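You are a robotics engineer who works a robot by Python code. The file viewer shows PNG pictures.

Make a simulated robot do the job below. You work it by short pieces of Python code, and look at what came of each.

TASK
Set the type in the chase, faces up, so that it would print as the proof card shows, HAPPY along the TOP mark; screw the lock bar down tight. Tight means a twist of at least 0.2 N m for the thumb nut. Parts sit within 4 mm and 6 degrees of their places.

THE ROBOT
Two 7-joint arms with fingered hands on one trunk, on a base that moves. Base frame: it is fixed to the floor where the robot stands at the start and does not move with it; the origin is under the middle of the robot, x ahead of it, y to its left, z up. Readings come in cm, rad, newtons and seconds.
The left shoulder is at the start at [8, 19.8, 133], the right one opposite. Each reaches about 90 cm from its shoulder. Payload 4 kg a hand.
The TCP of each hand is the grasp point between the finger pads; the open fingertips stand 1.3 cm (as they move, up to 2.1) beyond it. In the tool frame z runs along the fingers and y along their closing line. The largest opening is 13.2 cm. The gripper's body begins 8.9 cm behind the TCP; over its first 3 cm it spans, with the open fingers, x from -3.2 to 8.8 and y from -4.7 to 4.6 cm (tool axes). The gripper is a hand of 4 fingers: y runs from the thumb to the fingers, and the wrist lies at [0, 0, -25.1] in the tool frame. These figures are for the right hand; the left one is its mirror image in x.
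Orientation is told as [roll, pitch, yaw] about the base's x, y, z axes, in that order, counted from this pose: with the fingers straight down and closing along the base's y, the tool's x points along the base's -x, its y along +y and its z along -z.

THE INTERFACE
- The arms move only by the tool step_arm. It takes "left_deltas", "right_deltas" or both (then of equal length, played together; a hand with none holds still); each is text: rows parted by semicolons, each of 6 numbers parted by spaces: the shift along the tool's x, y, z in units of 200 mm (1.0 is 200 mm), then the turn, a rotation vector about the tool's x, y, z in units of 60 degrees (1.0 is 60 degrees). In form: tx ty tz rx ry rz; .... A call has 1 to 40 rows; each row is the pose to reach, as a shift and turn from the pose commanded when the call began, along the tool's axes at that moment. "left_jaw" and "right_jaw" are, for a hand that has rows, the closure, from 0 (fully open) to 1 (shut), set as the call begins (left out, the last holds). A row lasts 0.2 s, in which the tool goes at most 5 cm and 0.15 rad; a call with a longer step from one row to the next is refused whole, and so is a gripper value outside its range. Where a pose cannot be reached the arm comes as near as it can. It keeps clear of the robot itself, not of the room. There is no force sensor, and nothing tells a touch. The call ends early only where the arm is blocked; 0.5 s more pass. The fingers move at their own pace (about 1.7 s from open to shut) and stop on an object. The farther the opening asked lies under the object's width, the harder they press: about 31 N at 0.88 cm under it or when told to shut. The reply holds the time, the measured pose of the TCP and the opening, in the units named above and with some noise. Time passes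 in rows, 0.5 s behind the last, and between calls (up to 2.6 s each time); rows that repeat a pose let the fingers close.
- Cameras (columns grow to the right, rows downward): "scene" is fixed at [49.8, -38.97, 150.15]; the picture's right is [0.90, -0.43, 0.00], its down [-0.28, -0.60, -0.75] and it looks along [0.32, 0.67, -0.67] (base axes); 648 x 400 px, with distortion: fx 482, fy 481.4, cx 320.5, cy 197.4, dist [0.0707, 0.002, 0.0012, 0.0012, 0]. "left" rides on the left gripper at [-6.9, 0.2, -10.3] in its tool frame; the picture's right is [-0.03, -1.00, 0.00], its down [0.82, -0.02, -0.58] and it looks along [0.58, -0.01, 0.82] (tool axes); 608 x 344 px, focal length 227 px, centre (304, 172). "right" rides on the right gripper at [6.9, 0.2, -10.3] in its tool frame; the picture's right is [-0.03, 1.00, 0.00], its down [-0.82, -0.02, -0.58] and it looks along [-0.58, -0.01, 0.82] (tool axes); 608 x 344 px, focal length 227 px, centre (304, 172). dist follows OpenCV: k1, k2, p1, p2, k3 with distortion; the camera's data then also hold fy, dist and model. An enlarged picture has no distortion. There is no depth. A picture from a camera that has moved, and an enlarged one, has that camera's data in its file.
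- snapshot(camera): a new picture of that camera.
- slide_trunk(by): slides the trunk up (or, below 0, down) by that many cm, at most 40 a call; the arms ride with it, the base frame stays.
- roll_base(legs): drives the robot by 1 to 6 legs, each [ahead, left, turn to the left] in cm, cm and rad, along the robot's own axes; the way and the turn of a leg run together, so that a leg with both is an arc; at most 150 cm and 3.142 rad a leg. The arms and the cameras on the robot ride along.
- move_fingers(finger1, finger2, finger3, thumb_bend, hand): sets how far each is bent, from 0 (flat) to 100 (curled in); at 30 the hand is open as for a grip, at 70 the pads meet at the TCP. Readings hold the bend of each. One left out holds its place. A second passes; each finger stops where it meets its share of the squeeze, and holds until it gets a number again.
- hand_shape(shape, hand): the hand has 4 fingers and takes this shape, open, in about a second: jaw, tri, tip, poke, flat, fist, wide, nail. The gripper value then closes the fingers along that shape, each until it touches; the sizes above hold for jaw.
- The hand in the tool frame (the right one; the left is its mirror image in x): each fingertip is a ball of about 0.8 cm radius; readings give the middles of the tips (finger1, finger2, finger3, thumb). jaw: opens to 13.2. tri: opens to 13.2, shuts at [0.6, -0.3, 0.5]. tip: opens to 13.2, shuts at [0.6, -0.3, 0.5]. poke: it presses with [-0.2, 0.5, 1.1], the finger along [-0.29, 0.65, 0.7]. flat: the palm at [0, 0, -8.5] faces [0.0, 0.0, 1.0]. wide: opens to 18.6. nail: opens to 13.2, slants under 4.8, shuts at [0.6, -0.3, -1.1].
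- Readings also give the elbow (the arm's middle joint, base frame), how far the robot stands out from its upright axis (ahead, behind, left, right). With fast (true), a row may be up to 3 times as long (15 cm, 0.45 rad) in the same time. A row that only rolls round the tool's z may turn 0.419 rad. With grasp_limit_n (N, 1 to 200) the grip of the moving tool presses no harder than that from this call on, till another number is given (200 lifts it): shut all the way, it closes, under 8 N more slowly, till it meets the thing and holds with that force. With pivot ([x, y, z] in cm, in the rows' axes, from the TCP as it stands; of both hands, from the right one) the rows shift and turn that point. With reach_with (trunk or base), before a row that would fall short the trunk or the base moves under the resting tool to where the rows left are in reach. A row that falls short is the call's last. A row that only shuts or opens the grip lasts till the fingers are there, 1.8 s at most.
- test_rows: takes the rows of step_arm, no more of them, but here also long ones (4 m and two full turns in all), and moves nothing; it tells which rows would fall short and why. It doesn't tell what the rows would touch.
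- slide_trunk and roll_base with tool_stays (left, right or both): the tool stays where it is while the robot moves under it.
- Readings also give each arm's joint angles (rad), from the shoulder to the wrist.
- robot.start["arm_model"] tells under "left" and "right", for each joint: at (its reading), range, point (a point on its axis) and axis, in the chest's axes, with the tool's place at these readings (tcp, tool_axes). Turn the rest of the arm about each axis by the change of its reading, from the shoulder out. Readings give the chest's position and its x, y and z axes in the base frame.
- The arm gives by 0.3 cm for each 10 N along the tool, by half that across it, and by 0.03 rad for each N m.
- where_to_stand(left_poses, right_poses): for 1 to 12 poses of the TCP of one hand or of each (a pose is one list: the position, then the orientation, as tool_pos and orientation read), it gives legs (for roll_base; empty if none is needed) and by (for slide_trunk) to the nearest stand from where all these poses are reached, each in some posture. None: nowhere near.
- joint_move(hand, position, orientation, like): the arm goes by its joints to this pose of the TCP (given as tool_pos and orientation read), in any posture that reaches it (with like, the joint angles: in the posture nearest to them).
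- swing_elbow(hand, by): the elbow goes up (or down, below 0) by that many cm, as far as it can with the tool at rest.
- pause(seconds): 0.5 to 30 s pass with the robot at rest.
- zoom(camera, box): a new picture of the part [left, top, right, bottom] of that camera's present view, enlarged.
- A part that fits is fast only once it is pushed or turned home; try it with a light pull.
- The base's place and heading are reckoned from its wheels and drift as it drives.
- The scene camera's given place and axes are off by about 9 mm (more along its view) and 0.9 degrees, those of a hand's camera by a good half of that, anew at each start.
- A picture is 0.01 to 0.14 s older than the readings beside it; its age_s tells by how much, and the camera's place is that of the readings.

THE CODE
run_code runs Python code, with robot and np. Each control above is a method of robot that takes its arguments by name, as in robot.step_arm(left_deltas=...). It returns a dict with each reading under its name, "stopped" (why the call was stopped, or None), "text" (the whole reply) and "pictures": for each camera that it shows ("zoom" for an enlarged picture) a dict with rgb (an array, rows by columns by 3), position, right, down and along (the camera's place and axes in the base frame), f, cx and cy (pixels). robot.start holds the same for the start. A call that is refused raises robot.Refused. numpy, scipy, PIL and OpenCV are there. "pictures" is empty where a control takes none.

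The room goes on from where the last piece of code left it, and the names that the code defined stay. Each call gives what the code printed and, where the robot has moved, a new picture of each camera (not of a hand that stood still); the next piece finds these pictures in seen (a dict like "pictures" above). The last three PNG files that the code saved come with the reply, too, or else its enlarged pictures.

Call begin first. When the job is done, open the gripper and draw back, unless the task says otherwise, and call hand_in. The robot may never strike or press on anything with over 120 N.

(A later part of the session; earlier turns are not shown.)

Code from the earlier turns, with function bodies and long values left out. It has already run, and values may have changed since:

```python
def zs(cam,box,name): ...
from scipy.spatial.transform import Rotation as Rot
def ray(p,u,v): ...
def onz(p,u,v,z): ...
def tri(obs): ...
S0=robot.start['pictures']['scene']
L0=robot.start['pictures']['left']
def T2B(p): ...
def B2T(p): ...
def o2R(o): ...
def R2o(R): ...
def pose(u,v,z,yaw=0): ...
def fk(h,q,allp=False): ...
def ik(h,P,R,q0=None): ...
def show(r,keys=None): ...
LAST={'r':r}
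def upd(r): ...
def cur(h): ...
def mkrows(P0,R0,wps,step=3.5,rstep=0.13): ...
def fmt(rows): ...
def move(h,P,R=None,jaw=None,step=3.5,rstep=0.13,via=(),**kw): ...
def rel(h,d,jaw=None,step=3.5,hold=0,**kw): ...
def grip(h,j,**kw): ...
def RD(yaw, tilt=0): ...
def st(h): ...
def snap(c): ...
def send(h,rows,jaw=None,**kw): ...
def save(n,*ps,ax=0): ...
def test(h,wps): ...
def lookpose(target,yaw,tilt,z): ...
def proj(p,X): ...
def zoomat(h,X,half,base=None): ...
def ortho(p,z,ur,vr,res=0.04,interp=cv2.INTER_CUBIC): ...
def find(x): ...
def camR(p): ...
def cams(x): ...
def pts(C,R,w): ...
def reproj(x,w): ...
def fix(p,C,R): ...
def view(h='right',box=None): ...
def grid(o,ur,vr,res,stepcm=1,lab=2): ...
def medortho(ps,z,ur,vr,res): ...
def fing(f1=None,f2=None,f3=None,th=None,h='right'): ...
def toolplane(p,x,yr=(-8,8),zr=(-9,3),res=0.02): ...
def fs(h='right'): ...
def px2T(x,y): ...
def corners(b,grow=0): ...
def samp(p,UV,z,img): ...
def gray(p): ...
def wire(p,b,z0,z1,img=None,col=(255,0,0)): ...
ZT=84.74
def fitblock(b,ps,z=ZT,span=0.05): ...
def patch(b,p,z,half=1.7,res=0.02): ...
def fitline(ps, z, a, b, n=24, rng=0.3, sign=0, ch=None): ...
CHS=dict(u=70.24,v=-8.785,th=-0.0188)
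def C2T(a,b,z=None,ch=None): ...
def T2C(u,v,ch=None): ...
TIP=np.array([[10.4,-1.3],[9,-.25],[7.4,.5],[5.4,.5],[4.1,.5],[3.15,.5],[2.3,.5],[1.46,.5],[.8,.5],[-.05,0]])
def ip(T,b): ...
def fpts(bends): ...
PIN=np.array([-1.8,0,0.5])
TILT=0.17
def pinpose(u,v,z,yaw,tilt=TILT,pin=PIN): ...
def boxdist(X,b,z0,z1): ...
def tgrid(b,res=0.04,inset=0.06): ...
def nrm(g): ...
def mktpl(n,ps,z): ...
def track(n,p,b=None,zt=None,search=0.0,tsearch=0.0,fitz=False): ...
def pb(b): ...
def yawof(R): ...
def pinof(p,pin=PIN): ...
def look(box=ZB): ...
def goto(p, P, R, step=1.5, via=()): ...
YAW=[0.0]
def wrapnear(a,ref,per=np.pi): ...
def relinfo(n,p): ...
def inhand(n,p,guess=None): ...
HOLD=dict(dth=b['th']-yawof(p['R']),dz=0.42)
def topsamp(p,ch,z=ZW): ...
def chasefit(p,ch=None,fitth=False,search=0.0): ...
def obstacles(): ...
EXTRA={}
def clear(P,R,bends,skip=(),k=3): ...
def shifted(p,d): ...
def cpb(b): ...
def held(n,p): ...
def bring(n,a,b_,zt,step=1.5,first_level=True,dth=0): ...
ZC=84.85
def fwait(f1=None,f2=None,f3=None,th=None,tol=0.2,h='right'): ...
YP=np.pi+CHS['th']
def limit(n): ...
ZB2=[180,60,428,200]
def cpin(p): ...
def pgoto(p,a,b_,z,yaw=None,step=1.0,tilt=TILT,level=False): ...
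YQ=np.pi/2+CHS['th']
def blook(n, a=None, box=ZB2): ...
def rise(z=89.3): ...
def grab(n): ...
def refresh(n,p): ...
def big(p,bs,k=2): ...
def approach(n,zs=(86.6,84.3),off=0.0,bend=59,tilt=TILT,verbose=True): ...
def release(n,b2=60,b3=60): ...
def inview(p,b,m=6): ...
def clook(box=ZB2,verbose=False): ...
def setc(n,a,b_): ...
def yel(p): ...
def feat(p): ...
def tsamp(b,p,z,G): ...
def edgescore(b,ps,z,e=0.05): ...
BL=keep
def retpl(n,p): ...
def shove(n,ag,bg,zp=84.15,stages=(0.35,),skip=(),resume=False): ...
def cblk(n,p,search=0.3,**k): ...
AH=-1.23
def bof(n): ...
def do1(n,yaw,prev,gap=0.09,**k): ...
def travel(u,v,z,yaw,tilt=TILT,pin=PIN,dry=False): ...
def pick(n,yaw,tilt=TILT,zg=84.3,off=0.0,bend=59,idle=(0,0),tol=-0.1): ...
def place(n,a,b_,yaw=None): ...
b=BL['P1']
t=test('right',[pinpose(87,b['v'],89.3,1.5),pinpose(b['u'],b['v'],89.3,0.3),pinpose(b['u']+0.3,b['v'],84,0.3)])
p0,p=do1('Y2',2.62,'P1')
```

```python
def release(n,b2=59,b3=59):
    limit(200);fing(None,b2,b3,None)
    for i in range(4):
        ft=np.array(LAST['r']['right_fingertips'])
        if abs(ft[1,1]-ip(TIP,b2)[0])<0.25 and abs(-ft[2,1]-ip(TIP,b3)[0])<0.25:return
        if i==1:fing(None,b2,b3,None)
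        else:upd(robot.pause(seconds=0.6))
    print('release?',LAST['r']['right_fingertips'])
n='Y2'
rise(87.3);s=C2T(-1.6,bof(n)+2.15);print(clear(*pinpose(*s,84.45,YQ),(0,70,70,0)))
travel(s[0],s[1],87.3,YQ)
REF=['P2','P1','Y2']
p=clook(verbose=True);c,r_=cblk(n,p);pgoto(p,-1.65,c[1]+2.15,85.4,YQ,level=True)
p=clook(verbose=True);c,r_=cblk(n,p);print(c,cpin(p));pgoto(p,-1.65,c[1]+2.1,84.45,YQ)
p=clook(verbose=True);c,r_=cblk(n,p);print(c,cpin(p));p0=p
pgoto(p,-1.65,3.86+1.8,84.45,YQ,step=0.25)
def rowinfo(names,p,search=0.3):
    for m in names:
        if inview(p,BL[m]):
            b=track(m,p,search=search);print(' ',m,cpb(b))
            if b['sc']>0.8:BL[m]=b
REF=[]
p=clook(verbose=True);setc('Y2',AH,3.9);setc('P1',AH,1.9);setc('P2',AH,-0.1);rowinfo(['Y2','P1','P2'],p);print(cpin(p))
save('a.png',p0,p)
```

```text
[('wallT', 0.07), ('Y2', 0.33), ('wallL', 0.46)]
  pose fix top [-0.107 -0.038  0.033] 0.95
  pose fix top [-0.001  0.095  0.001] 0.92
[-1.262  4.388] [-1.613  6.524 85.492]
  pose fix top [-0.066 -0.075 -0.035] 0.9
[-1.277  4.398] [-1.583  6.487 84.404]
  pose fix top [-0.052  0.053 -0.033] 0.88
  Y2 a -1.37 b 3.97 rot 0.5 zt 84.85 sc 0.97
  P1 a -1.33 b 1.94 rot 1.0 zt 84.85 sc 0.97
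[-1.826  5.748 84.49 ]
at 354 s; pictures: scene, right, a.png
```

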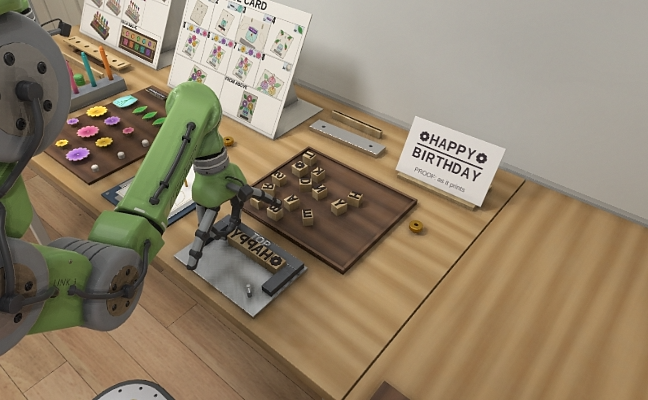

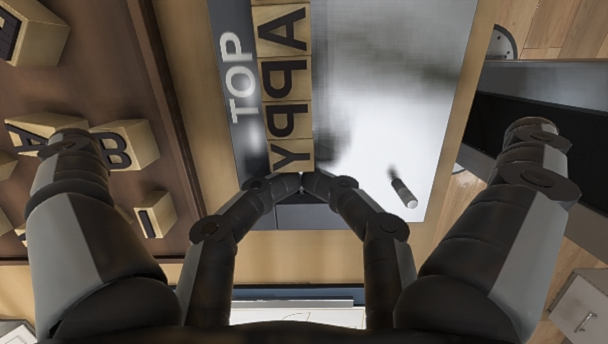

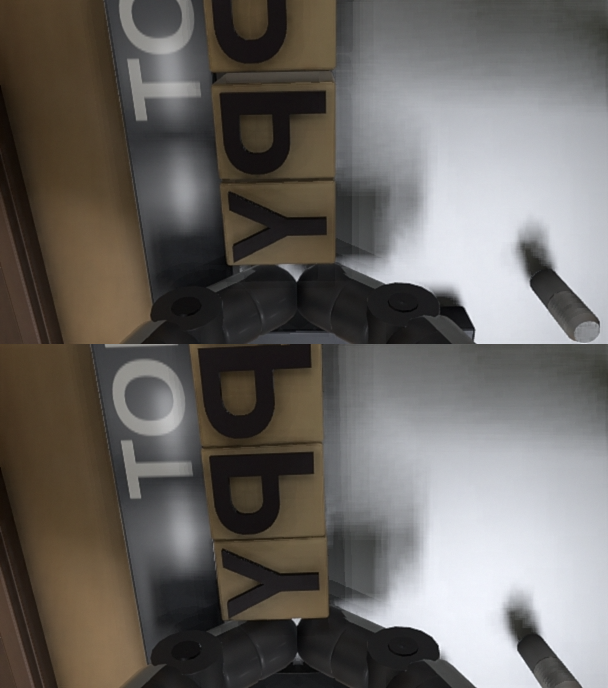

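```python
rel('right',T2B([0.08,-0.18,0]))
p=clook(verbose=True);rowinfo(['Y2','P1'],p);print(cpin(p))
rel('right',T2B([0,0.5,0]));rise(88)
def survey(names,a=-6,b_=0,z=89,box=[150,20,458,194],search=0.3):
    rise(z);s=C2T(a,b_);travel(s[0],s[1],z,YP)
    p=clook(box,verbose=True);rowinfo(names,p,search);return p
setc('A1',AH,-2.1);setc('H2',AH,-4.1)
ROW1=['F2','H2','A1','P2','P1','Y2']
p=survey(ROW1,a=-6)
save('a.png',big(p,[]))
```

```text
pose fix top [-0.045  0.027 -0.003] 0.86
  Y2 a -1.29 b 3.83 rot -0.1 zt 84.85 sc 0.97
  P1 a -1.29 b 1.81 rot 0.4 zt 84.85 sc 0.97
[-1.697  5.602 84.423]
  pose fix top [-0.096  0.095  0.054] 0.97
  F2 a -1.26 b -6.42 rot 0.1 zt 84.85 sc 0.99
  H2 a -1.25 b -4.15 rot -0.2 zt 84.85 sc 0.94
  A1 a -1.27 b -2.16 rot 0.3 zt 84.85 sc 0.97
  P2 a -1.24 b -0.19 rot 1.1 zt 84.85 sc 0.97
  P1 a -1.27 b 1.80 rot 0.8 zt 84.85 sc 0.95
  Y2 a -1.27 b 3.83 rot 0.1 zt 84.85 sc 0.97
at 360 s; pictures: scene, right, a.png
```

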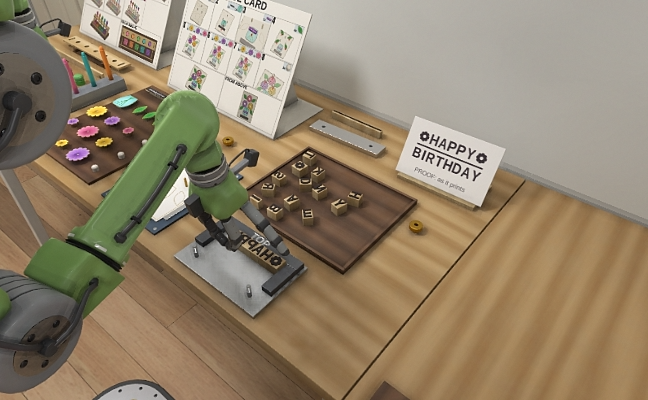

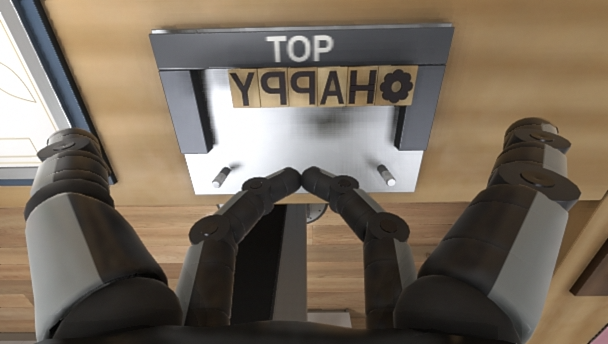

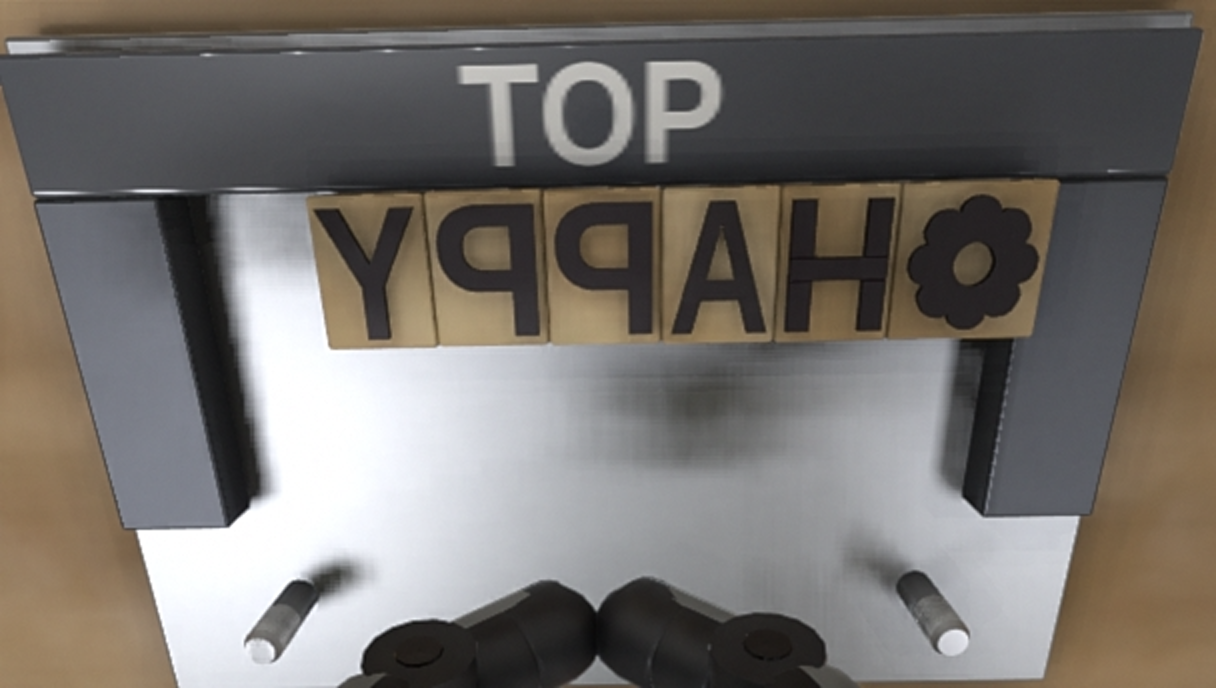

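```python
REF=list(ROW1)
fwait(0,59,59,0)
travel(87,-1,90,1.6)
p=view('right');save('a.png',grid(ortho(p,82.2,(88,112),(-6,24),0.04),(88,112),(-6,24),0.04))
print(B2T(onz(S0,274,139,82.3)),B2T(onz(S0,312,12,105)),B2T(onz(S0,310,146,83.05)),B2T(onz(S0,231,201,83.05)))
travel(87,-1,90,0.0)
p=view('right');save('b.png',grid(ortho(p,82.2,(88,120),(-14,24),0.04),(88,120),(-14,24),0.04))
```

```text
[96.369 14.183 82.3  ] [118.441  20.351 105.   ] [98.955  4.827 83.05 ] [73.762  4.838 83.05 ]
at 367 s; pictures: scene, right, a.png, b.png
```

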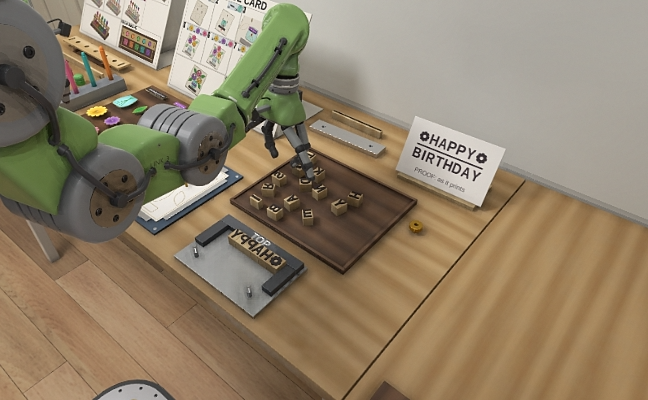

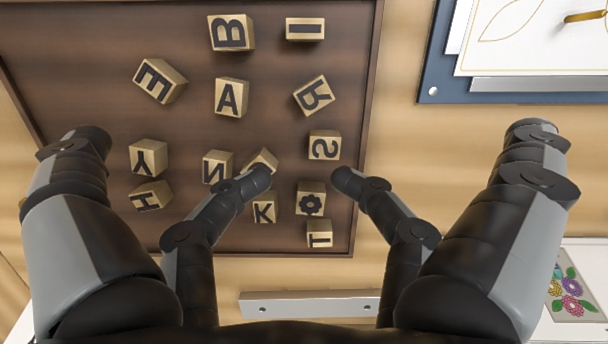

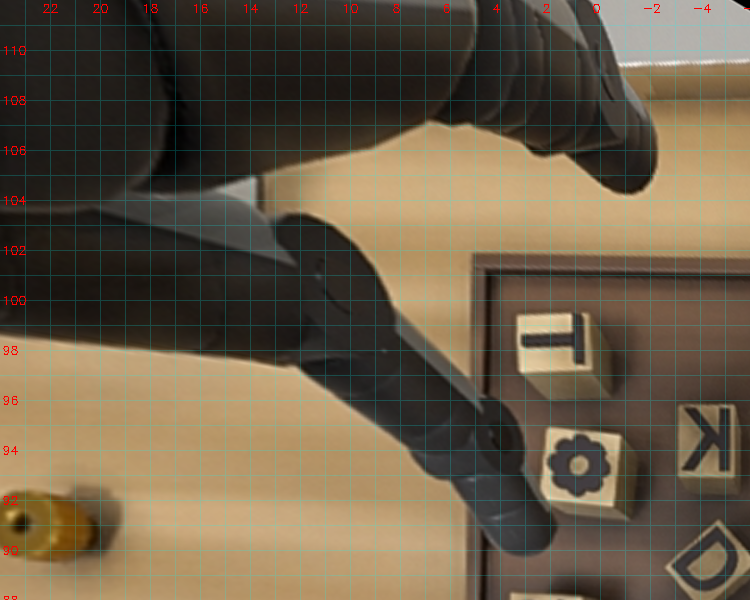

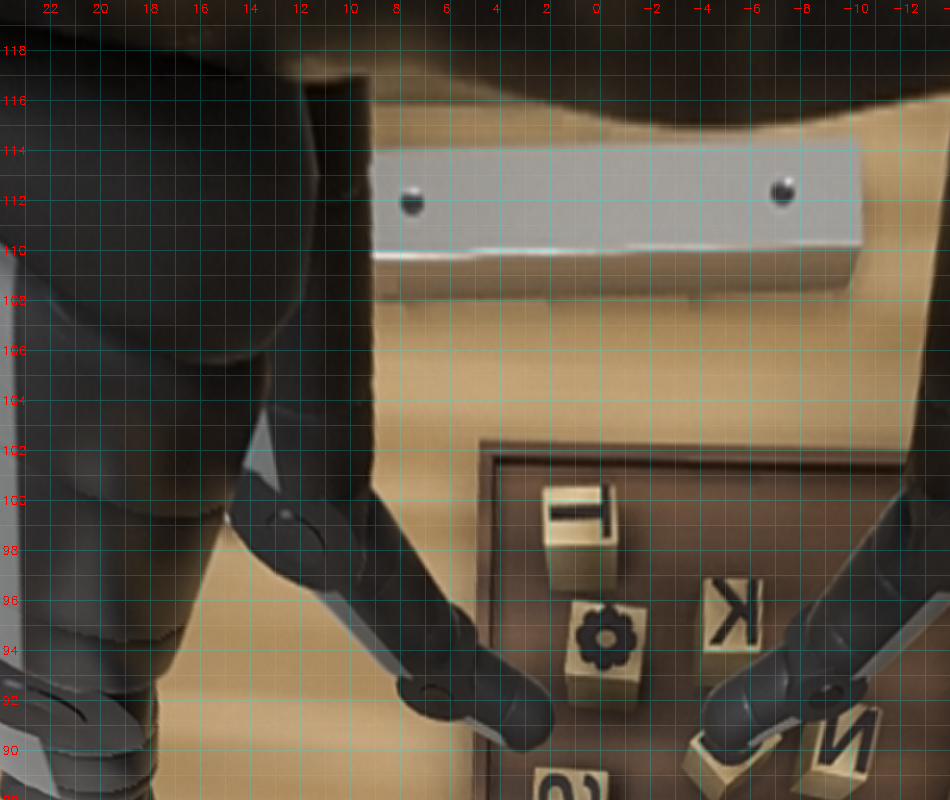

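```python
def putdown(n,u,v,zt=ZT,yaw=None):
    yaw=YAW[0] if yaw is None else yaw;tilt=HOLD['tilt'];idle=HOLD['idle']
    cl=clear(*pinpose(u,v,84.3,yaw,tilt),(idle[0],59,59,idle[1]),[n]);print(cl);assert cl[0][1]>0
    travel(u,v,89.3,yaw,tilt)
    for z,stp in[(zt+1.0,1.2),(zt-0.08,0.35)]:
        p=look();b=held(n,p);print(n,pb(b));rel('right',T2B([u-b['u'],v-b['v'],z-b['zt']]),step=stp)
    p=look();b=held(n,p);print(n,pb(b),b['dz']);assert b['zt']<zt+0.2
    BL[n]=dict(b,zt=zt);release(n);rise(87.3);p=look();BL[n]=track(n,p,search=0.3);print(n,pb(BL[n]));return p
n='T';p=pick(n,3.18,tilt=0.25,idle=(15,15));retpl(n,look());p0=grab(n)
p=putdown(n,81,-19);save('a.png',p0,p)
```

```text
T yaw 3.18 [('K', 1.36), ('F1', 2.5), ('card2', 2.89)]
  T u 96.74 v 0.46 th -87.8 zt 84.74 sc 0.95 off x -0.09 y 0.01 z 89.40 yawerr -0.1
  T u 96.85 v 0.57 th -88.2 zt 84.74 sc 0.95 off x 0.13 y -0.08 z 86.10 yawerr 0.2
  T u 96.95 v 0.58 th -88.3 zt 84.74 sc 0.95 off x -0.01 y 0.05 z 84.42 yawerr 0.4
378.4 [15.0, 62.0, 63.0, 20.0] 16.82 [[1.84, 8.9, -0.25], [-1.8, 1.97, 0.74], [-1.8, -1.85, 0.83], [1.78, -9.39, -0.5]]
T in hand: u 96.89 v 0.52 th -87.2 zt 87.14 sc 0.99 dx 0.12 dy 0.02 dz 0.24 dth 0.8
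[('E', 1.06), ('A2', 1.78), ('N', 3.14)]
T u 80.86 v -18.83 th -87.6 zt 89.72 sc 0.98
T u 81.00 v -19.07 th -87.8 zt 85.76 sc 0.98
T u 81.00 v -18.95 th -88.0 zt 84.69 sc 0.98 0.26267996662269866
T u 81.03 v -18.86 th -88.1 zt 84.74 sc 0.99
at 387 s; pictures: scene, right, a.png
```

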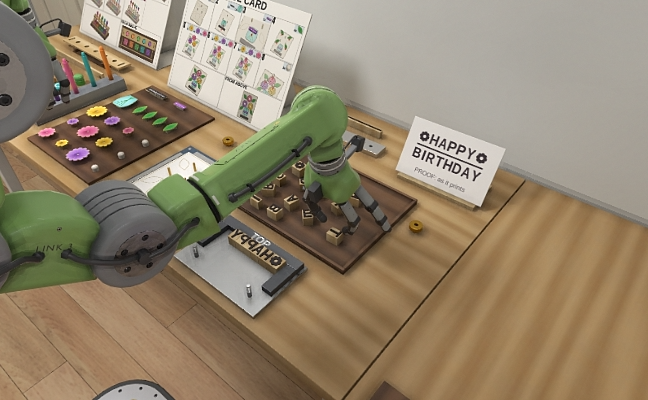

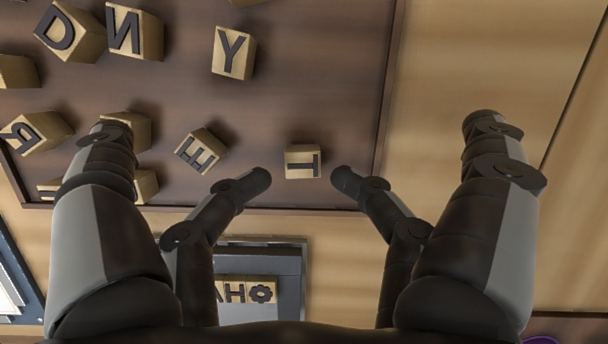

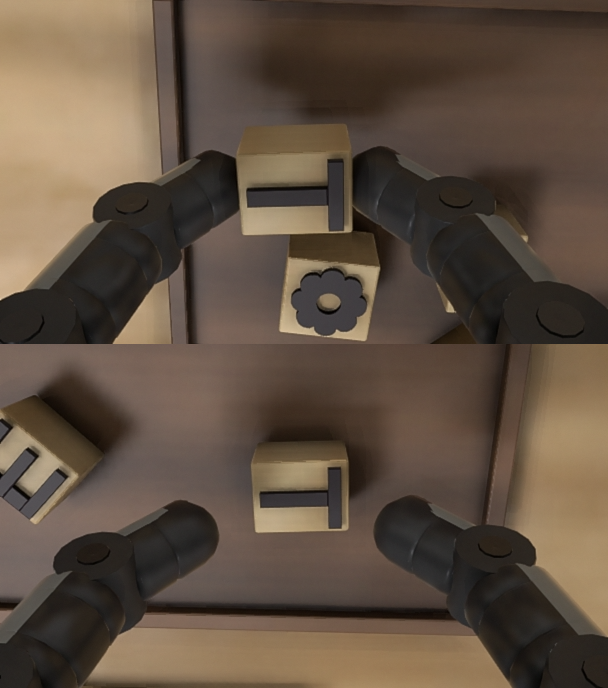

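```python
def approach(n,zs=(86.6,84.3),off=0.0,bend=None,tilt=TILT,offx=0.0,dyaw=np.pi/2):
    for z in list(zs)+[None]:
        p=look();b=track(n,p,search=0.3);BL[n]=b
        assert b['sc']>0.72,pb(b)
        yaw=wrapnear(b['th']+dyaw,YAW[0]);pin=pinof(p)
        e=RD(yaw).T@T2B(pin-[b['u'],b['v'],0]);
        print(' ',n,pb(b),'off x %.2f y %.2f z %.2f yawerr %.1f'%(e[0],e[1],pin[2],np.degrees(wrapnear(yawof(p['R'])-yaw,0))))
        if z is None:
            if abs(e[0]-offx)<0.14 and abs(e[1]-off)<0.2 and abs(pin[2]-zs[-1])<0.17:return p
            z=zs[-1]
        P,R=pinpose(b['u'],b['v'],z,yaw,tilt);P=P+R[:,1]*off+RD(yaw)[:,0]*offx;YAW[0]=yaw
        via=[(P+[0,0,pin[2]-z],R)] if pin[2]-z>0.5 else []
        goto(p,P,R,via=via)
    return look()
def pick(n,yaw,tilt=TILT,zg=84.3,off=0.0,offx=0.0,bend=59,idle=(0,0),tol=-0.1,dyaw=np.pi/2):
    b=BL[n];yaw=wrapnear(b['th']+dyaw,yaw);HOLD.update(tilt=tilt,idle=idle,offx=offx)
    P,R=pinpose(b['u'],b['v'],zg,yaw,tilt);P=P+R[:,1]*off+RD(yaw)[:,0]*offx
    cl=clear(P,R,(idle[0],bend,bend,idle[1]),[n]);print(n,'yaw %.2f'%yaw,cl);assert cl[0][1]>tol
    rise();fwait(idle[0],bend,bend,idle[1])
    if b['u']>90:travel(87,b['v'],89.3,yaw,tilt)
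    travel(b['u'],b['v'],89.3,yaw,tilt)
    return approach(n,zs=(86.2,zg),off=off,tilt=tilt,offx=offx,dyaw=dyaw)
def held(n,p):
    pin=pinof(p);yaw=yawof(p['R']);c=pin-B2T(RD(yaw)[:,0])*HOLD.get('offx',0)
    b=track(n,p,dict(BL[n],u=c[0],v=c[1],th=yaw+HOLD['dth'],zt=pin[2]+HOLD['dz']),fitz=True,search=0.15)
    b['dz']=b['zt']-pin[2];return b
def grab(n):
    p=look();b=track(n,p,fitz=True);HOLD.update(dth=b['th']-yawof(p['R']),dz=b['zt']-pinof(p)[2])
    limit(14);fing(None,70,70,None)
    for i in range(4):
        ft=np.array(LAST['r']['right_fingertips'])
        if ft[1,1]-ft[2,1]<BL[n].get('gw',2.55)+1.45:break
        upd(robot.pause(seconds=0.6))
    fs()
    rel('right',[0,0,2.5],step=0.9);p=look();b=held(n,p);print(n,'in hand',pb(b),b['dz']);assert b['sc']>0.85 and b['zt']>86.5
    rise();return p
def place(n,a,b_,yaw=None,rb=(59,59),tol=-0.05):
    tilt=HOLD['tilt'];idle=HOLD['idle']
    yaw=wrapnear(CHS['th']-HOLD['dth'],YQ if yaw is None else yaw,2*np.pi if BL[n].get('sym') is None else np.pi)
    if yaw>3.5:yaw-=2*np.pi
    s=C2T(a,b_)+B2T(RD(yaw)[:,0])[:2]*HOLD['offx'];cl=clear(*pinpose(*s,84.4,yaw,tilt),(idle[0],rb[0],rb[1],idle[1]),[n]);print('place yaw %.2f'%yaw,cl);assert cl[0][1]>tol
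    P,R=cur('right');q=B2T(P+R@PIN)
    if q[0]>90:travel(87,q[1],89.3,YAW[0],tilt)
    travel(s[0],s[1],89.3,yaw,tilt)
    bring(n,a,b_,87.8);bring(n,a,b_,86.2);bring(n,a,b_,85.4,step=0.5);bring(n,a,b_,ZC-0.06,step=0.35)
    p=clook();b=held(n,p);print(n,'down',cpb(b),'dz %.2f'%b['dz'])
    if b['zt']>ZC+0.1:
        rel('right',[0,0,ZC-0.05-b['zt']],step=0.2);p=clook();b=held(n,p);print(n,'down',cpb(b),'dz %.2f'%b['dz'])
    assert b['zt']<ZC+0.2
    BL[n]=dict(b,zt=ZC);release(n,*rb);rise(87.3)
    p=clook(ZB2);cblk(n,p);print(n,'placed',cpb(BL[n]));return p
n='F1';BL[n]['sym']=True
p=pick(n,-1.67,tilt=0.3,off=0.15,offx=-0.35);retpl(n,look());p0=grab(n)
p=place(n,-3.95,6.2,yaw=-1.57);save('a.png',p0,p)
```

```text
F1 yaw -1.67 [('S', 0.2), ('D', 1.87), ('K', 1.97)]
  F1 u 92.57 v -0.32 th -5.9 zt 84.74 sc 0.98 off x 0.10 y 0.09 z 89.31 yawerr 0.0
  F1 u 92.48 v -0.25 th -6.1 zt 84.74 sc 0.97 off x -0.30 y 0.18 z 86.27 yawerr 0.2
  F1 u 92.52 v -0.34 th -6.1 zt 84.74 sc 0.97 off x -0.36 y 0.06 z 84.21 yawerr 0.3
403.8 [0.0, 63.0, 62.0, 31.0] 18.84 [[1.75, 10.58, -1.55], [-1.86, 1.84, 0.64], [-1.79, -1.88, 0.75], [1.78, -9.69, -0.84]]
F1 in hand u 92.33 v -0.12 th -7.2 zt 87.19 sc 1.00 0.46659934340014786
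place yaw -1.58 [('Y2', 0.05), ('wallT', 0.4), ('studL', 0.46)]
  pose fix ref0 [0. 0. 0.] 0.5
F1 held a -4.26 b 6.08 rot -0.9 zt 89.64 sc 0.99 dz 0.42
  pose fix ref0 [0. 0. 0.] 0.75
F1 held a -3.82 b 6.32 rot 0.2 zt 87.82 sc 0.99 dz 0.42
  pose fix ref0 [0. 0. 0.] 0.67
F1 held a -3.99 b 6.14 rot -0.3 zt 86.23 sc 0.99 dz 0.41
  pose fix ref0 [0. 0. 0.] 0.59
F1 held a -3.90 b 6.32 rot 0.2 zt 85.40 sc 0.99 dz 0.41
  pose fix ref0 [0. 0. 0.] 0.54
F1 down a -3.84 b 6.14 rot 0.3 zt 84.84 sc 0.99 dz 0.42
release? [[1.79, 10.32, -1.28], [-1.75, 3.05, 0.57], [-1.74, -2.7, 0.47], [1.8, -9.7, -1.13]]
F1 placed a -4.07 b 6.25 rot -0.6 zt 84.85 sc 0.99
at 419 s; pictures: scene, right, a.png
```

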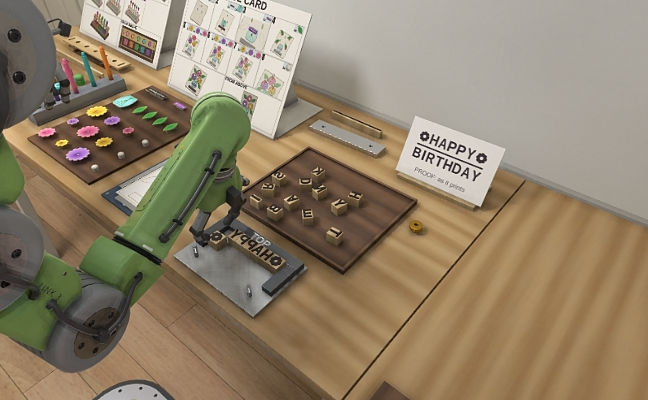

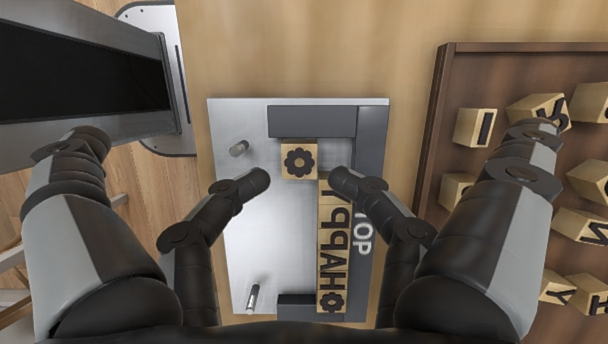

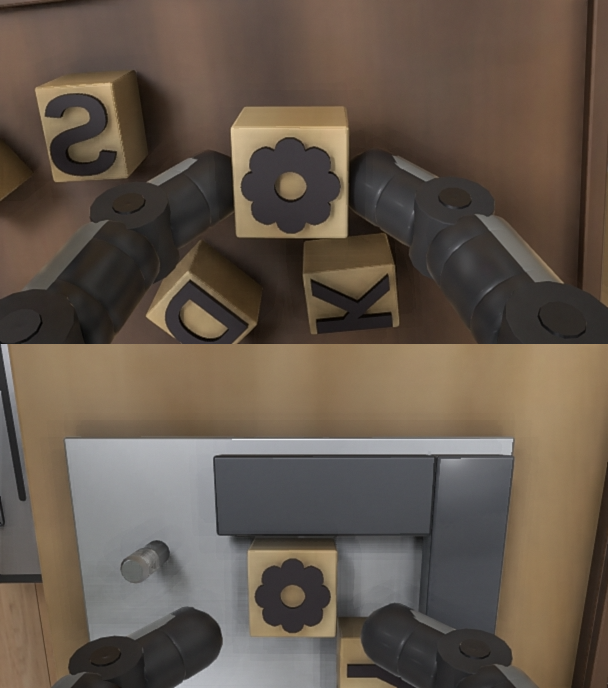

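```python
def shove(n,ag,bg,zp=84.15,stages=(0.35,),skip=(),resume=False,off=0.0,tol=-0.1):
    h2=BL[n]['h']/2
    if not resume:
        rise(87.3);limit(200);fwait(0,71,71,0)
        c=T2C(BL[n]['u'],BL[n]['v'])
        for a in np.linspace(c[0]-h2-1.2,ag-h2-0.9,6):
            cl=clear(*pinpose(*C2T(a,c[1]+off),zp,YP),(0,71,71,0),[n]+list(skip));assert cl[0][1]>tol,(a,cl)
        s=C2T(c[0]-h2-1.25,c[1]+off);travel(s[0],s[1],87.3,YP)
        p=clook();c,r_=cblk(n,p);pgoto(p,c[0]-h2-1.2,c[1]+off,zp,YP,level=True)
    for k,s in enumerate(list(stages)+[None]):
        p=clook();c,r_=cblk(n,p);q=cpin(p);print('  ',n,cpb(BL[n]),'pusher',q)
        a=ag+0.03 if s is None else min(c[0]+s,ag)
        db=bg-c[1];incontact=c[0]-q[0]<h2+0.9
        db=np.clip(db,-0.3*(a-c[0]),0.3*(a-c[0]))
        via=[] if incontact else [pinpose(*C2T(c[0]-h2-0.85,c[1]+off),zp,YP)]
        P,R=pinpose(*C2T(a-h2-0.8,np.clip((q[1] if incontact else c[1]+off)+db,c[1]+off-0.25,c[1]+off+0.25)),zp,YP);goto(p,P,R,step=0.4,via=via)
        setc(n,min(a,ag),c[1]+db)
    for i in range(3):
        p=clook();c,r_=cblk(n,p);q=cpin(p);print('  ',n,cpb(BL[n]),'pusher',q,'gap %.2f'%(c[0]-q[0]-h2))
        if c[0]>ag-0.04 or c[0]-q[0]-h2<0.72:break
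        rel('right',T2B([ag-c[0]+0.06,0,0]))
    rel('right',T2B([-0.5,0,0]));rise(87.0)
    p=clook();cblk(n,p);print(n,'home',cpb(BL[n]));return p
p=shove('F1',AH,6.26,zp=84.3,stages=(0.3,0.5,0.8),off=-0.28)
ROW1.append('F1');REF=list(ROW1)
p=survey(ROW1);save('a.png',big(p,[]))
```

```text
F1 a -4.06 b 6.20 rot -0.2 zt 84.85 sc 0.99 pusher [-6.61   6.011 84.284]
   F1 a -3.72 b 6.21 rot 0.5 zt 84.85 sc 0.98 pusher [-5.758  5.906 84.303]
   F1 a -3.33 b 6.22 rot 0.4 zt 84.85 sc 0.97 pusher [-5.373  5.955 84.279]
   F1 a -2.48 b 6.25 rot 0.5 zt 84.85 sc 0.98 pusher [-4.532  5.997 84.335]
   F1 a -1.31 b 6.27 rot 0.7 zt 84.85 sc 0.97 pusher [-3.351  6.047 84.307] gap 0.77
   F1 a -1.25 b 6.27 rot 0.3 zt 84.85 sc 0.97 pusher [-3.241  6.002 84.255] gap 0.71
F1 home a -1.26 b 6.29 rot 0.1 zt 84.85 sc 0.97
  pose fix top [ 0.014 -0.006  0.094] 0.97
  F2 a -1.27 b -6.43 rot 0.3 zt 84.85 sc 0.99
  H2 a -1.28 b -4.16 rot -0.1 zt 84.85 sc 0.95
  A1 a -1.33 b -2.16 rot 0.4 zt 84.85 sc 0.97
  P2 a -1.31 b -0.19 rot 0.9 zt 84.85 sc 0.98
  P1 a -1.35 b 1.80 rot 0.6 zt 84.85 sc 0.95
  Y2 a -1.25 b 3.84 rot -0.6 zt 84.85 sc 0.98
  F1 a -1.27 b 6.23 rot 0.2 zt 84.85 sc 0.97
at 438 s; pictures: scene, right, a.png
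```

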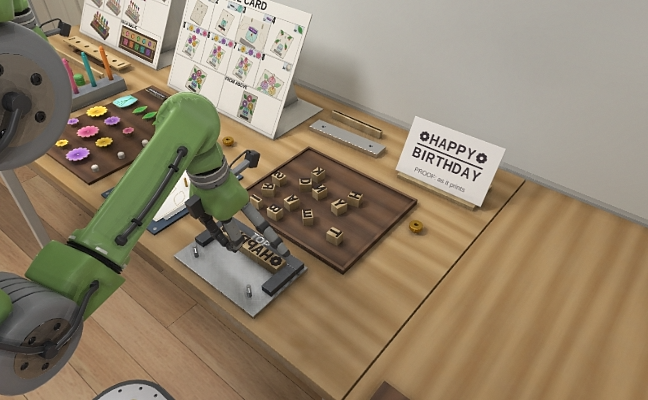

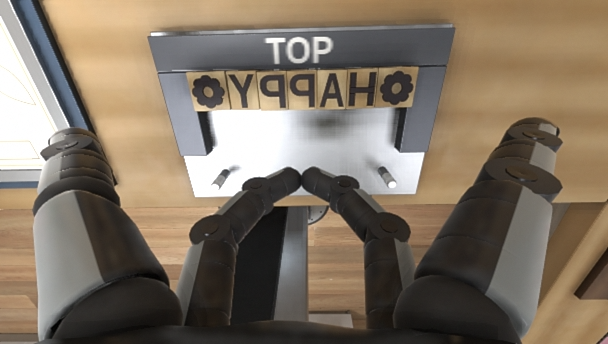

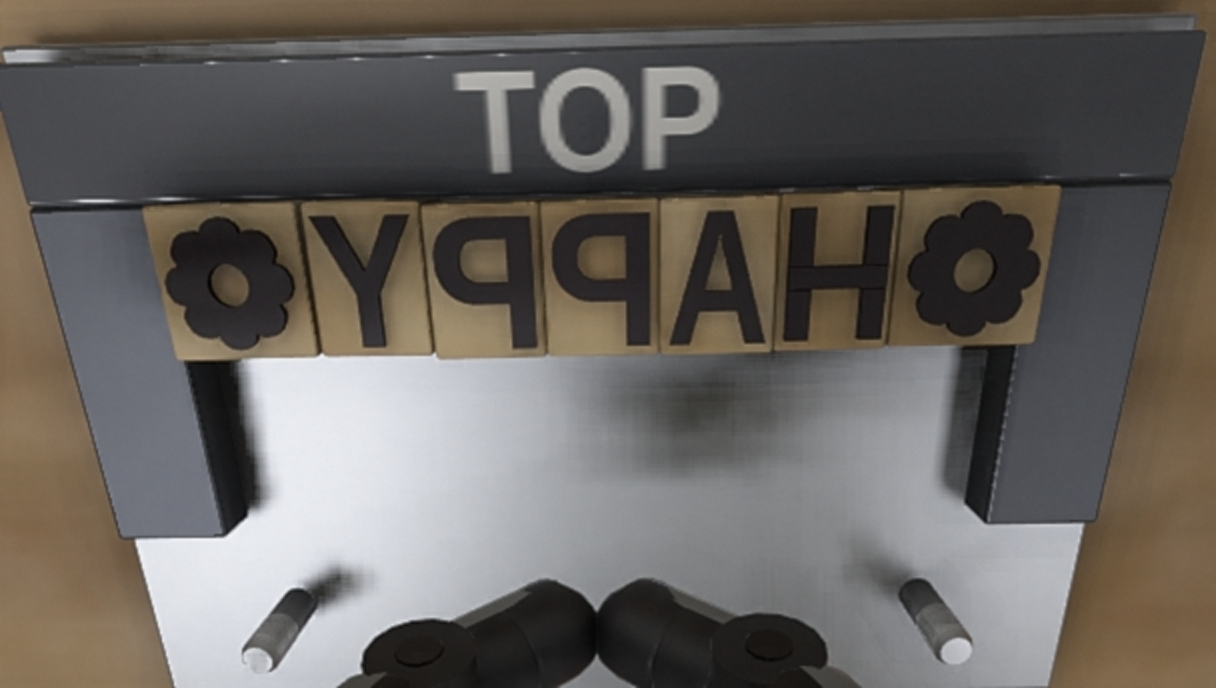

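```python
print('column',[onz(L0,*q,z) for q,z in [((365,156),28),((425,156),28)]])
print('table back edge',B2T(onz(S0,400,118,82.2)),B2T(onz(S0,525,180,82.2)))
st('left')
wps=[(T2B([64,46,92]),RD(0)),(T2B([54,50,92]),RD(0.3)),(T2B([44,59,93]),RD(0.7)),(T2B([35,61,94]),RD(1.1))]
t=test('left',wps);print(t)
if t.startswith('every'):
    move('left',*wps[-1],via=wps[:-1]);st('left')
rise(93);fwait(0,0,0,0);travel(88,-4,96,0.0,0.0)
p=view('right',[150,130,458,304]);save('a.png',big(p,[]));pfar=p
print(LAST['r']['stands out'])
```

```text
column [array([-6.077, 14.101, 28.   ]), array([ -5.435, -10.837,  28.   ])]
table back edge [123.987  -4.383  82.2  ] [119.811 -38.827  82.2  ]
left T [66.023 46.309 96.54 ] rpy [ 0.     0.001 -0.006] w 2.69 q [0.66, -0.689, 1.628, 1.117, 1.279, -2.845, 2.19]
left hand would fall short: row 2, 3, 4, 5, 6, 7 (row 2: the arm would meet the robot's body; short by 5.1 cm and 0.14 rad; another posture of the arm reaches the last pose; with reach_with the robot looks for a place from which the rows are in reach)
left fingertips at the last pose, as now bent (base frame): [[3.7, 72.0, 93.5], [3.6, 68.4, 93.5], [7.8, 68.2, 93.5], [7.9, 71.8, 93.5]]
[61.2, 27.5, 46.5, 27.7]
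at 447 s; pictures: scene, right, a.png
```

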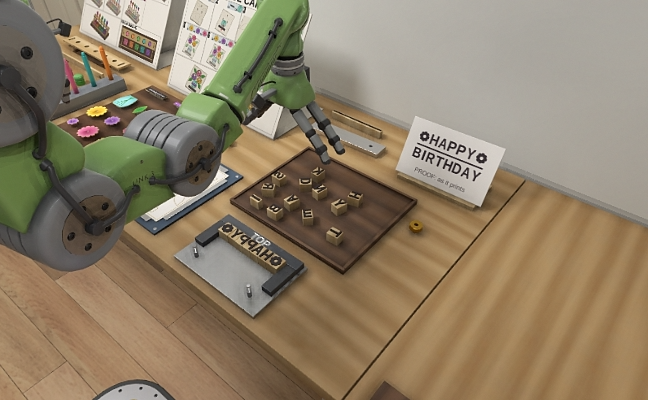

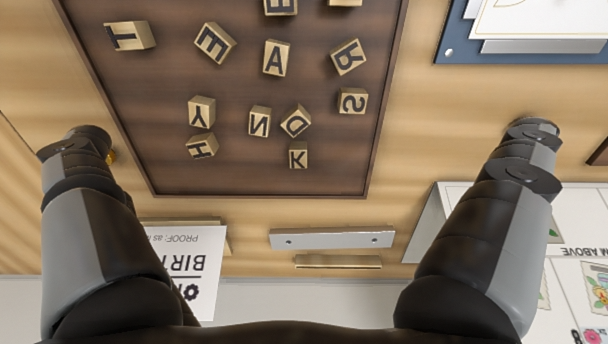

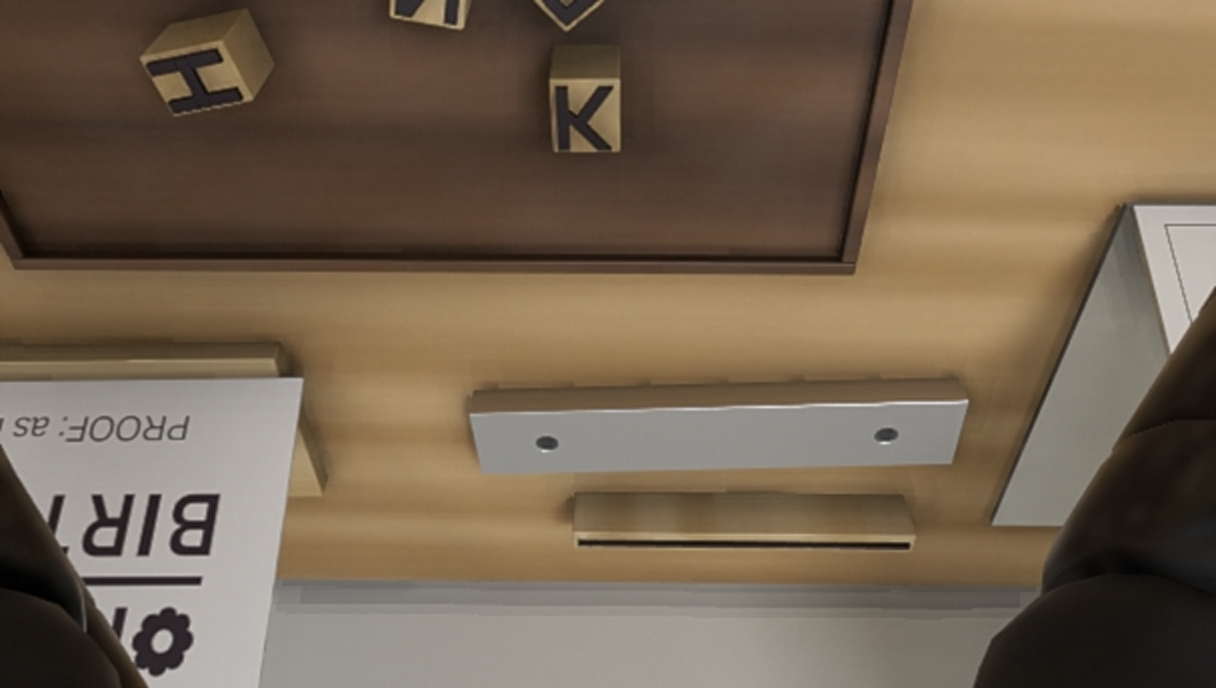

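```python
def Tz(p,x,y,z,k=2):return B2T(onz(p,x/k,y/k,z))
print('rule bottom',Tz(pfar,576,493,82.17),Tz(pfar,903,495,82.17),'top',Tz(pfar,576,545,84.25),Tz(pfar,914,548,84.25))
print('bar bottom',Tz(pfar,472,393,82.17),Tz(pfar,957,380,82.17),'top',[Tz(pfar,*q,83.37) for q in[(470,413),(968,402),(952,463),(481,473),(547,443),(886,435)]])
print('back',Tz(pfar,300,580,82.17),Tz(pfar,1000,588,82.17))
print('card',Tz(pfar,1122,206,82.3),Tz(pfar,993,524,82.3),Tz(pfar,277,346,82.17),Tz(pfar,302,378,83.4))
for wps in [[(T2B([64,46,90]),RD(0)),(T2B([58,52,90]),RD(0.0)),(T2B([48,60,91]),RD(0.0)),(T2B([35,63,92]),RD(0.0))],
            [(T2B([64,46,90]),RD(0)),(T2B([60,53,93]),RD(0.2)),(T2B([50,62,94]),RD(0.5)),(T2B([35,65,94]),RD(1.0))]]:
    print(test('left',wps))
pl=view('left');print(Tz(pl,90,66,84,1),Tz(pl,130,98,82.2,1));save('a.png',pl);save('b.png',view('scene',[0,0,200,150]))
```

```text
rule bottom [115.475  -6.132  82.17 ] [115.821   8.8    82.17 ] top [116.279  -6.091  84.25 ] [116.686   8.892  84.25 ]
bar bottom [108.524 -10.115  82.17 ] [108.037   9.692  82.17 ] top [array([108.31 , -10.012,  83.37 ]), array([107.941,   9.737,  83.37 ]), array([111.826,   9.874,  83.37 ]), array([112.241,  -9.997,  83.37 ]), array([110.257,  -7.043,  83.37 ]), array([109.939,   6.833,  83.37 ])]
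back [122.662 -20.514  82.17 ] [123.777  14.993  82.17 ]
card [99.03  13.502 82.3  ] [117.957  13.303  82.3  ] [105.605 -17.544  82.17 ] [106.093 -16.3    83.4  ]
every row is in reach
every row is in reach
[68.447 66.139 84.   ] [64.968 65.052 82.2  ]
at 447 s; pictures: scene, a.png, b.png
```

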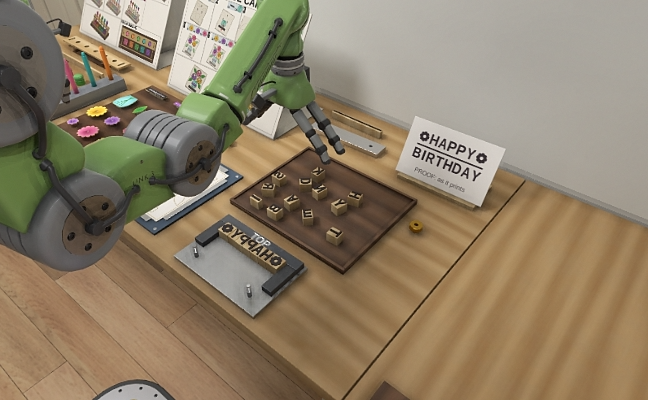

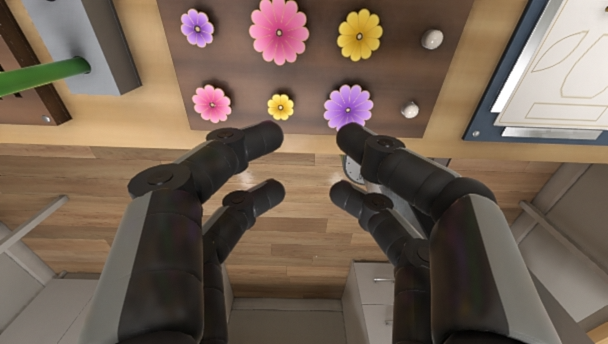

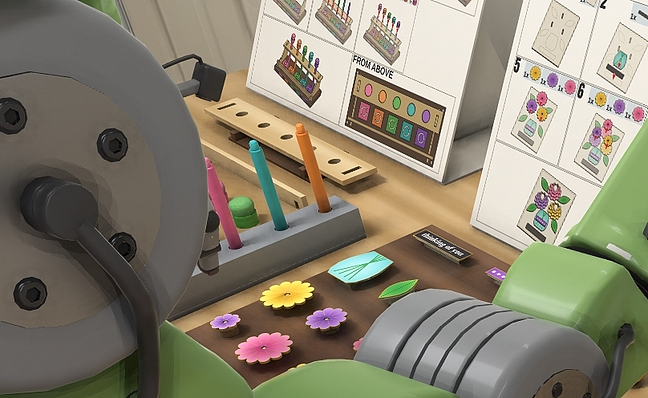

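```python
wps=[(T2B([64,46,90]),RD(0)),(T2B([58,52,90]),RD(0.0)),(T2B([48,60,91]),RD(0.0)),(T2B([33,63,92]),RD(0.0))]
move('left',*wps[-1],via=wps[:-1]);st('left')
fwait(55,55,55,55)
travel(82,-4,96,np.pi/2,0.0)
r=upd(robot.roll_base(legs=[[17,5,0]]));r=upd(robot.pause(seconds=1.5));print(r['stopped'],r['robot x, y, heading'],B2T(r['chest position']));st('right');st('left')
```

```text
left T [33.09  63.147 91.83 ] rpy [-0.002 -0.004  0.005] w 2.69 q [1.749, -0.386, 1.185, 1.175, 1.07, -2.601, 0.897]
fingers not there [[1.77, 3.28, 0.57], [-1.89, 3.27, 0.59], [-1.79, -7.07, 0.83], [1.75, -3.27, 0.51]]
None [38.92, 30.35, 0.436] [ 48.441  11.073 133.17 ]
right T [99.217 -0.763 96.44 ] rpy [0.001 0.004 1.571] w 5.05 q [-0.188, -0.206, 1.45, 0.674, 2.171, 2.478, -0.784]
left T [50.175 67.999 91.98 ] rpy [-0.001 -0.001  0.005] w 2.69 q [1.745, -0.386, 1.182, 1.178, 1.065, -2.599, 0.897]
at 461 s; pictures: scene, right, left
```

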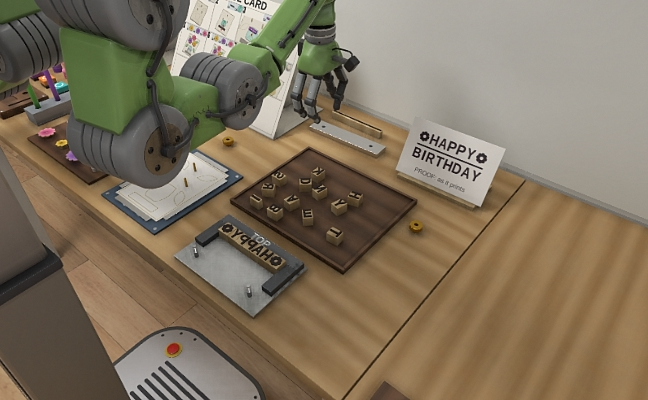

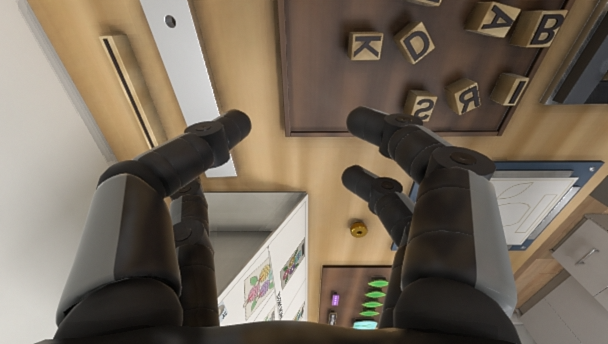

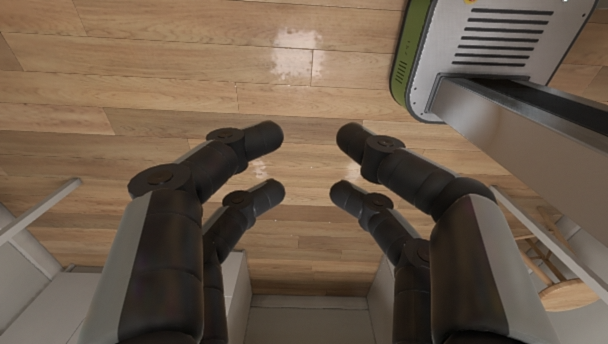

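```python
upd(robot.hand_shape(shape='jaw',hand='right'));grip('right',0.7);fs()
def RL(yaw,tilt=0.0,lean=0.0): # lean: fingers point that much toward +u
    return Rot.from_rotvec(T2B([0,-lean,0])).as_matrix()@RD(yaw,tilt)
upd(robot.slide_trunk(by=-4));st('right')
V2=[]
for P,R in[([108,1.5,93],RL(np.pi/2,0,0.15)),([112,6,93],RL(np.pi/2,0,0.15)),([113,1.5,90],RL(np.pi/2,0,0.15))]:
    print(test('right',[(T2B(P),R)]));move('right',T2B(P),R);st('right');V2.append(view('right',[100,0,508,231]))
print(test('right',[(T2B([116.3,1.4,84]),R)]))
save('a.png',*V2)
ur,vr=(105,120),(-12,12)
save('b.png',grid(ortho(V2[0],83.37,ur,vr,0.025),ur,vr,0.025),grid(ortho(V2[1],83.37,ur,vr,0.025),ur,vr,0.025))
```

```text
464.1 [58.0, 58.0, 58.0, 58.0] 3.92 [[1.78, 2.74, 0.51], [-1.77, 2.69, 0.57], [-1.82, -2.75, 0.45], [1.8, -2.86, 0.5]]
right T [99.196 -0.643 92.6  ] rpy [0.001 0.004 1.571] w 3.98 q [-0.188, -0.204, 1.449, 0.675, 2.166, 2.484, -0.787]
every row is in reach
right T [107.874   1.531  93.02 ] rpy [-0.142  0.004  1.573] w 3.97 q [-0.213, 0.12, 1.131, 0.677, 2.309, 2.239, -0.602]
every row is in reach
move err [ 0.357  0.018 -0.18 ] 0.003
right T [112.33    5.864  92.82 ] rpy [-0.152 -0.002  1.571] w 3.97 q [-0.272, 0.396, 0.894, 0.569, 2.377, 2.117, -0.466]
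every row is in reach
right T [112.983   1.32   89.95 ] rpy [-0.153 -0.002  1.572] w 3.97 q [-0.19, 0.368, 0.852, 0.593, 2.433, 2.042, -0.501]
every row is in reach
at 469 s; pictures: scene, right, left, a.png, b.png
```

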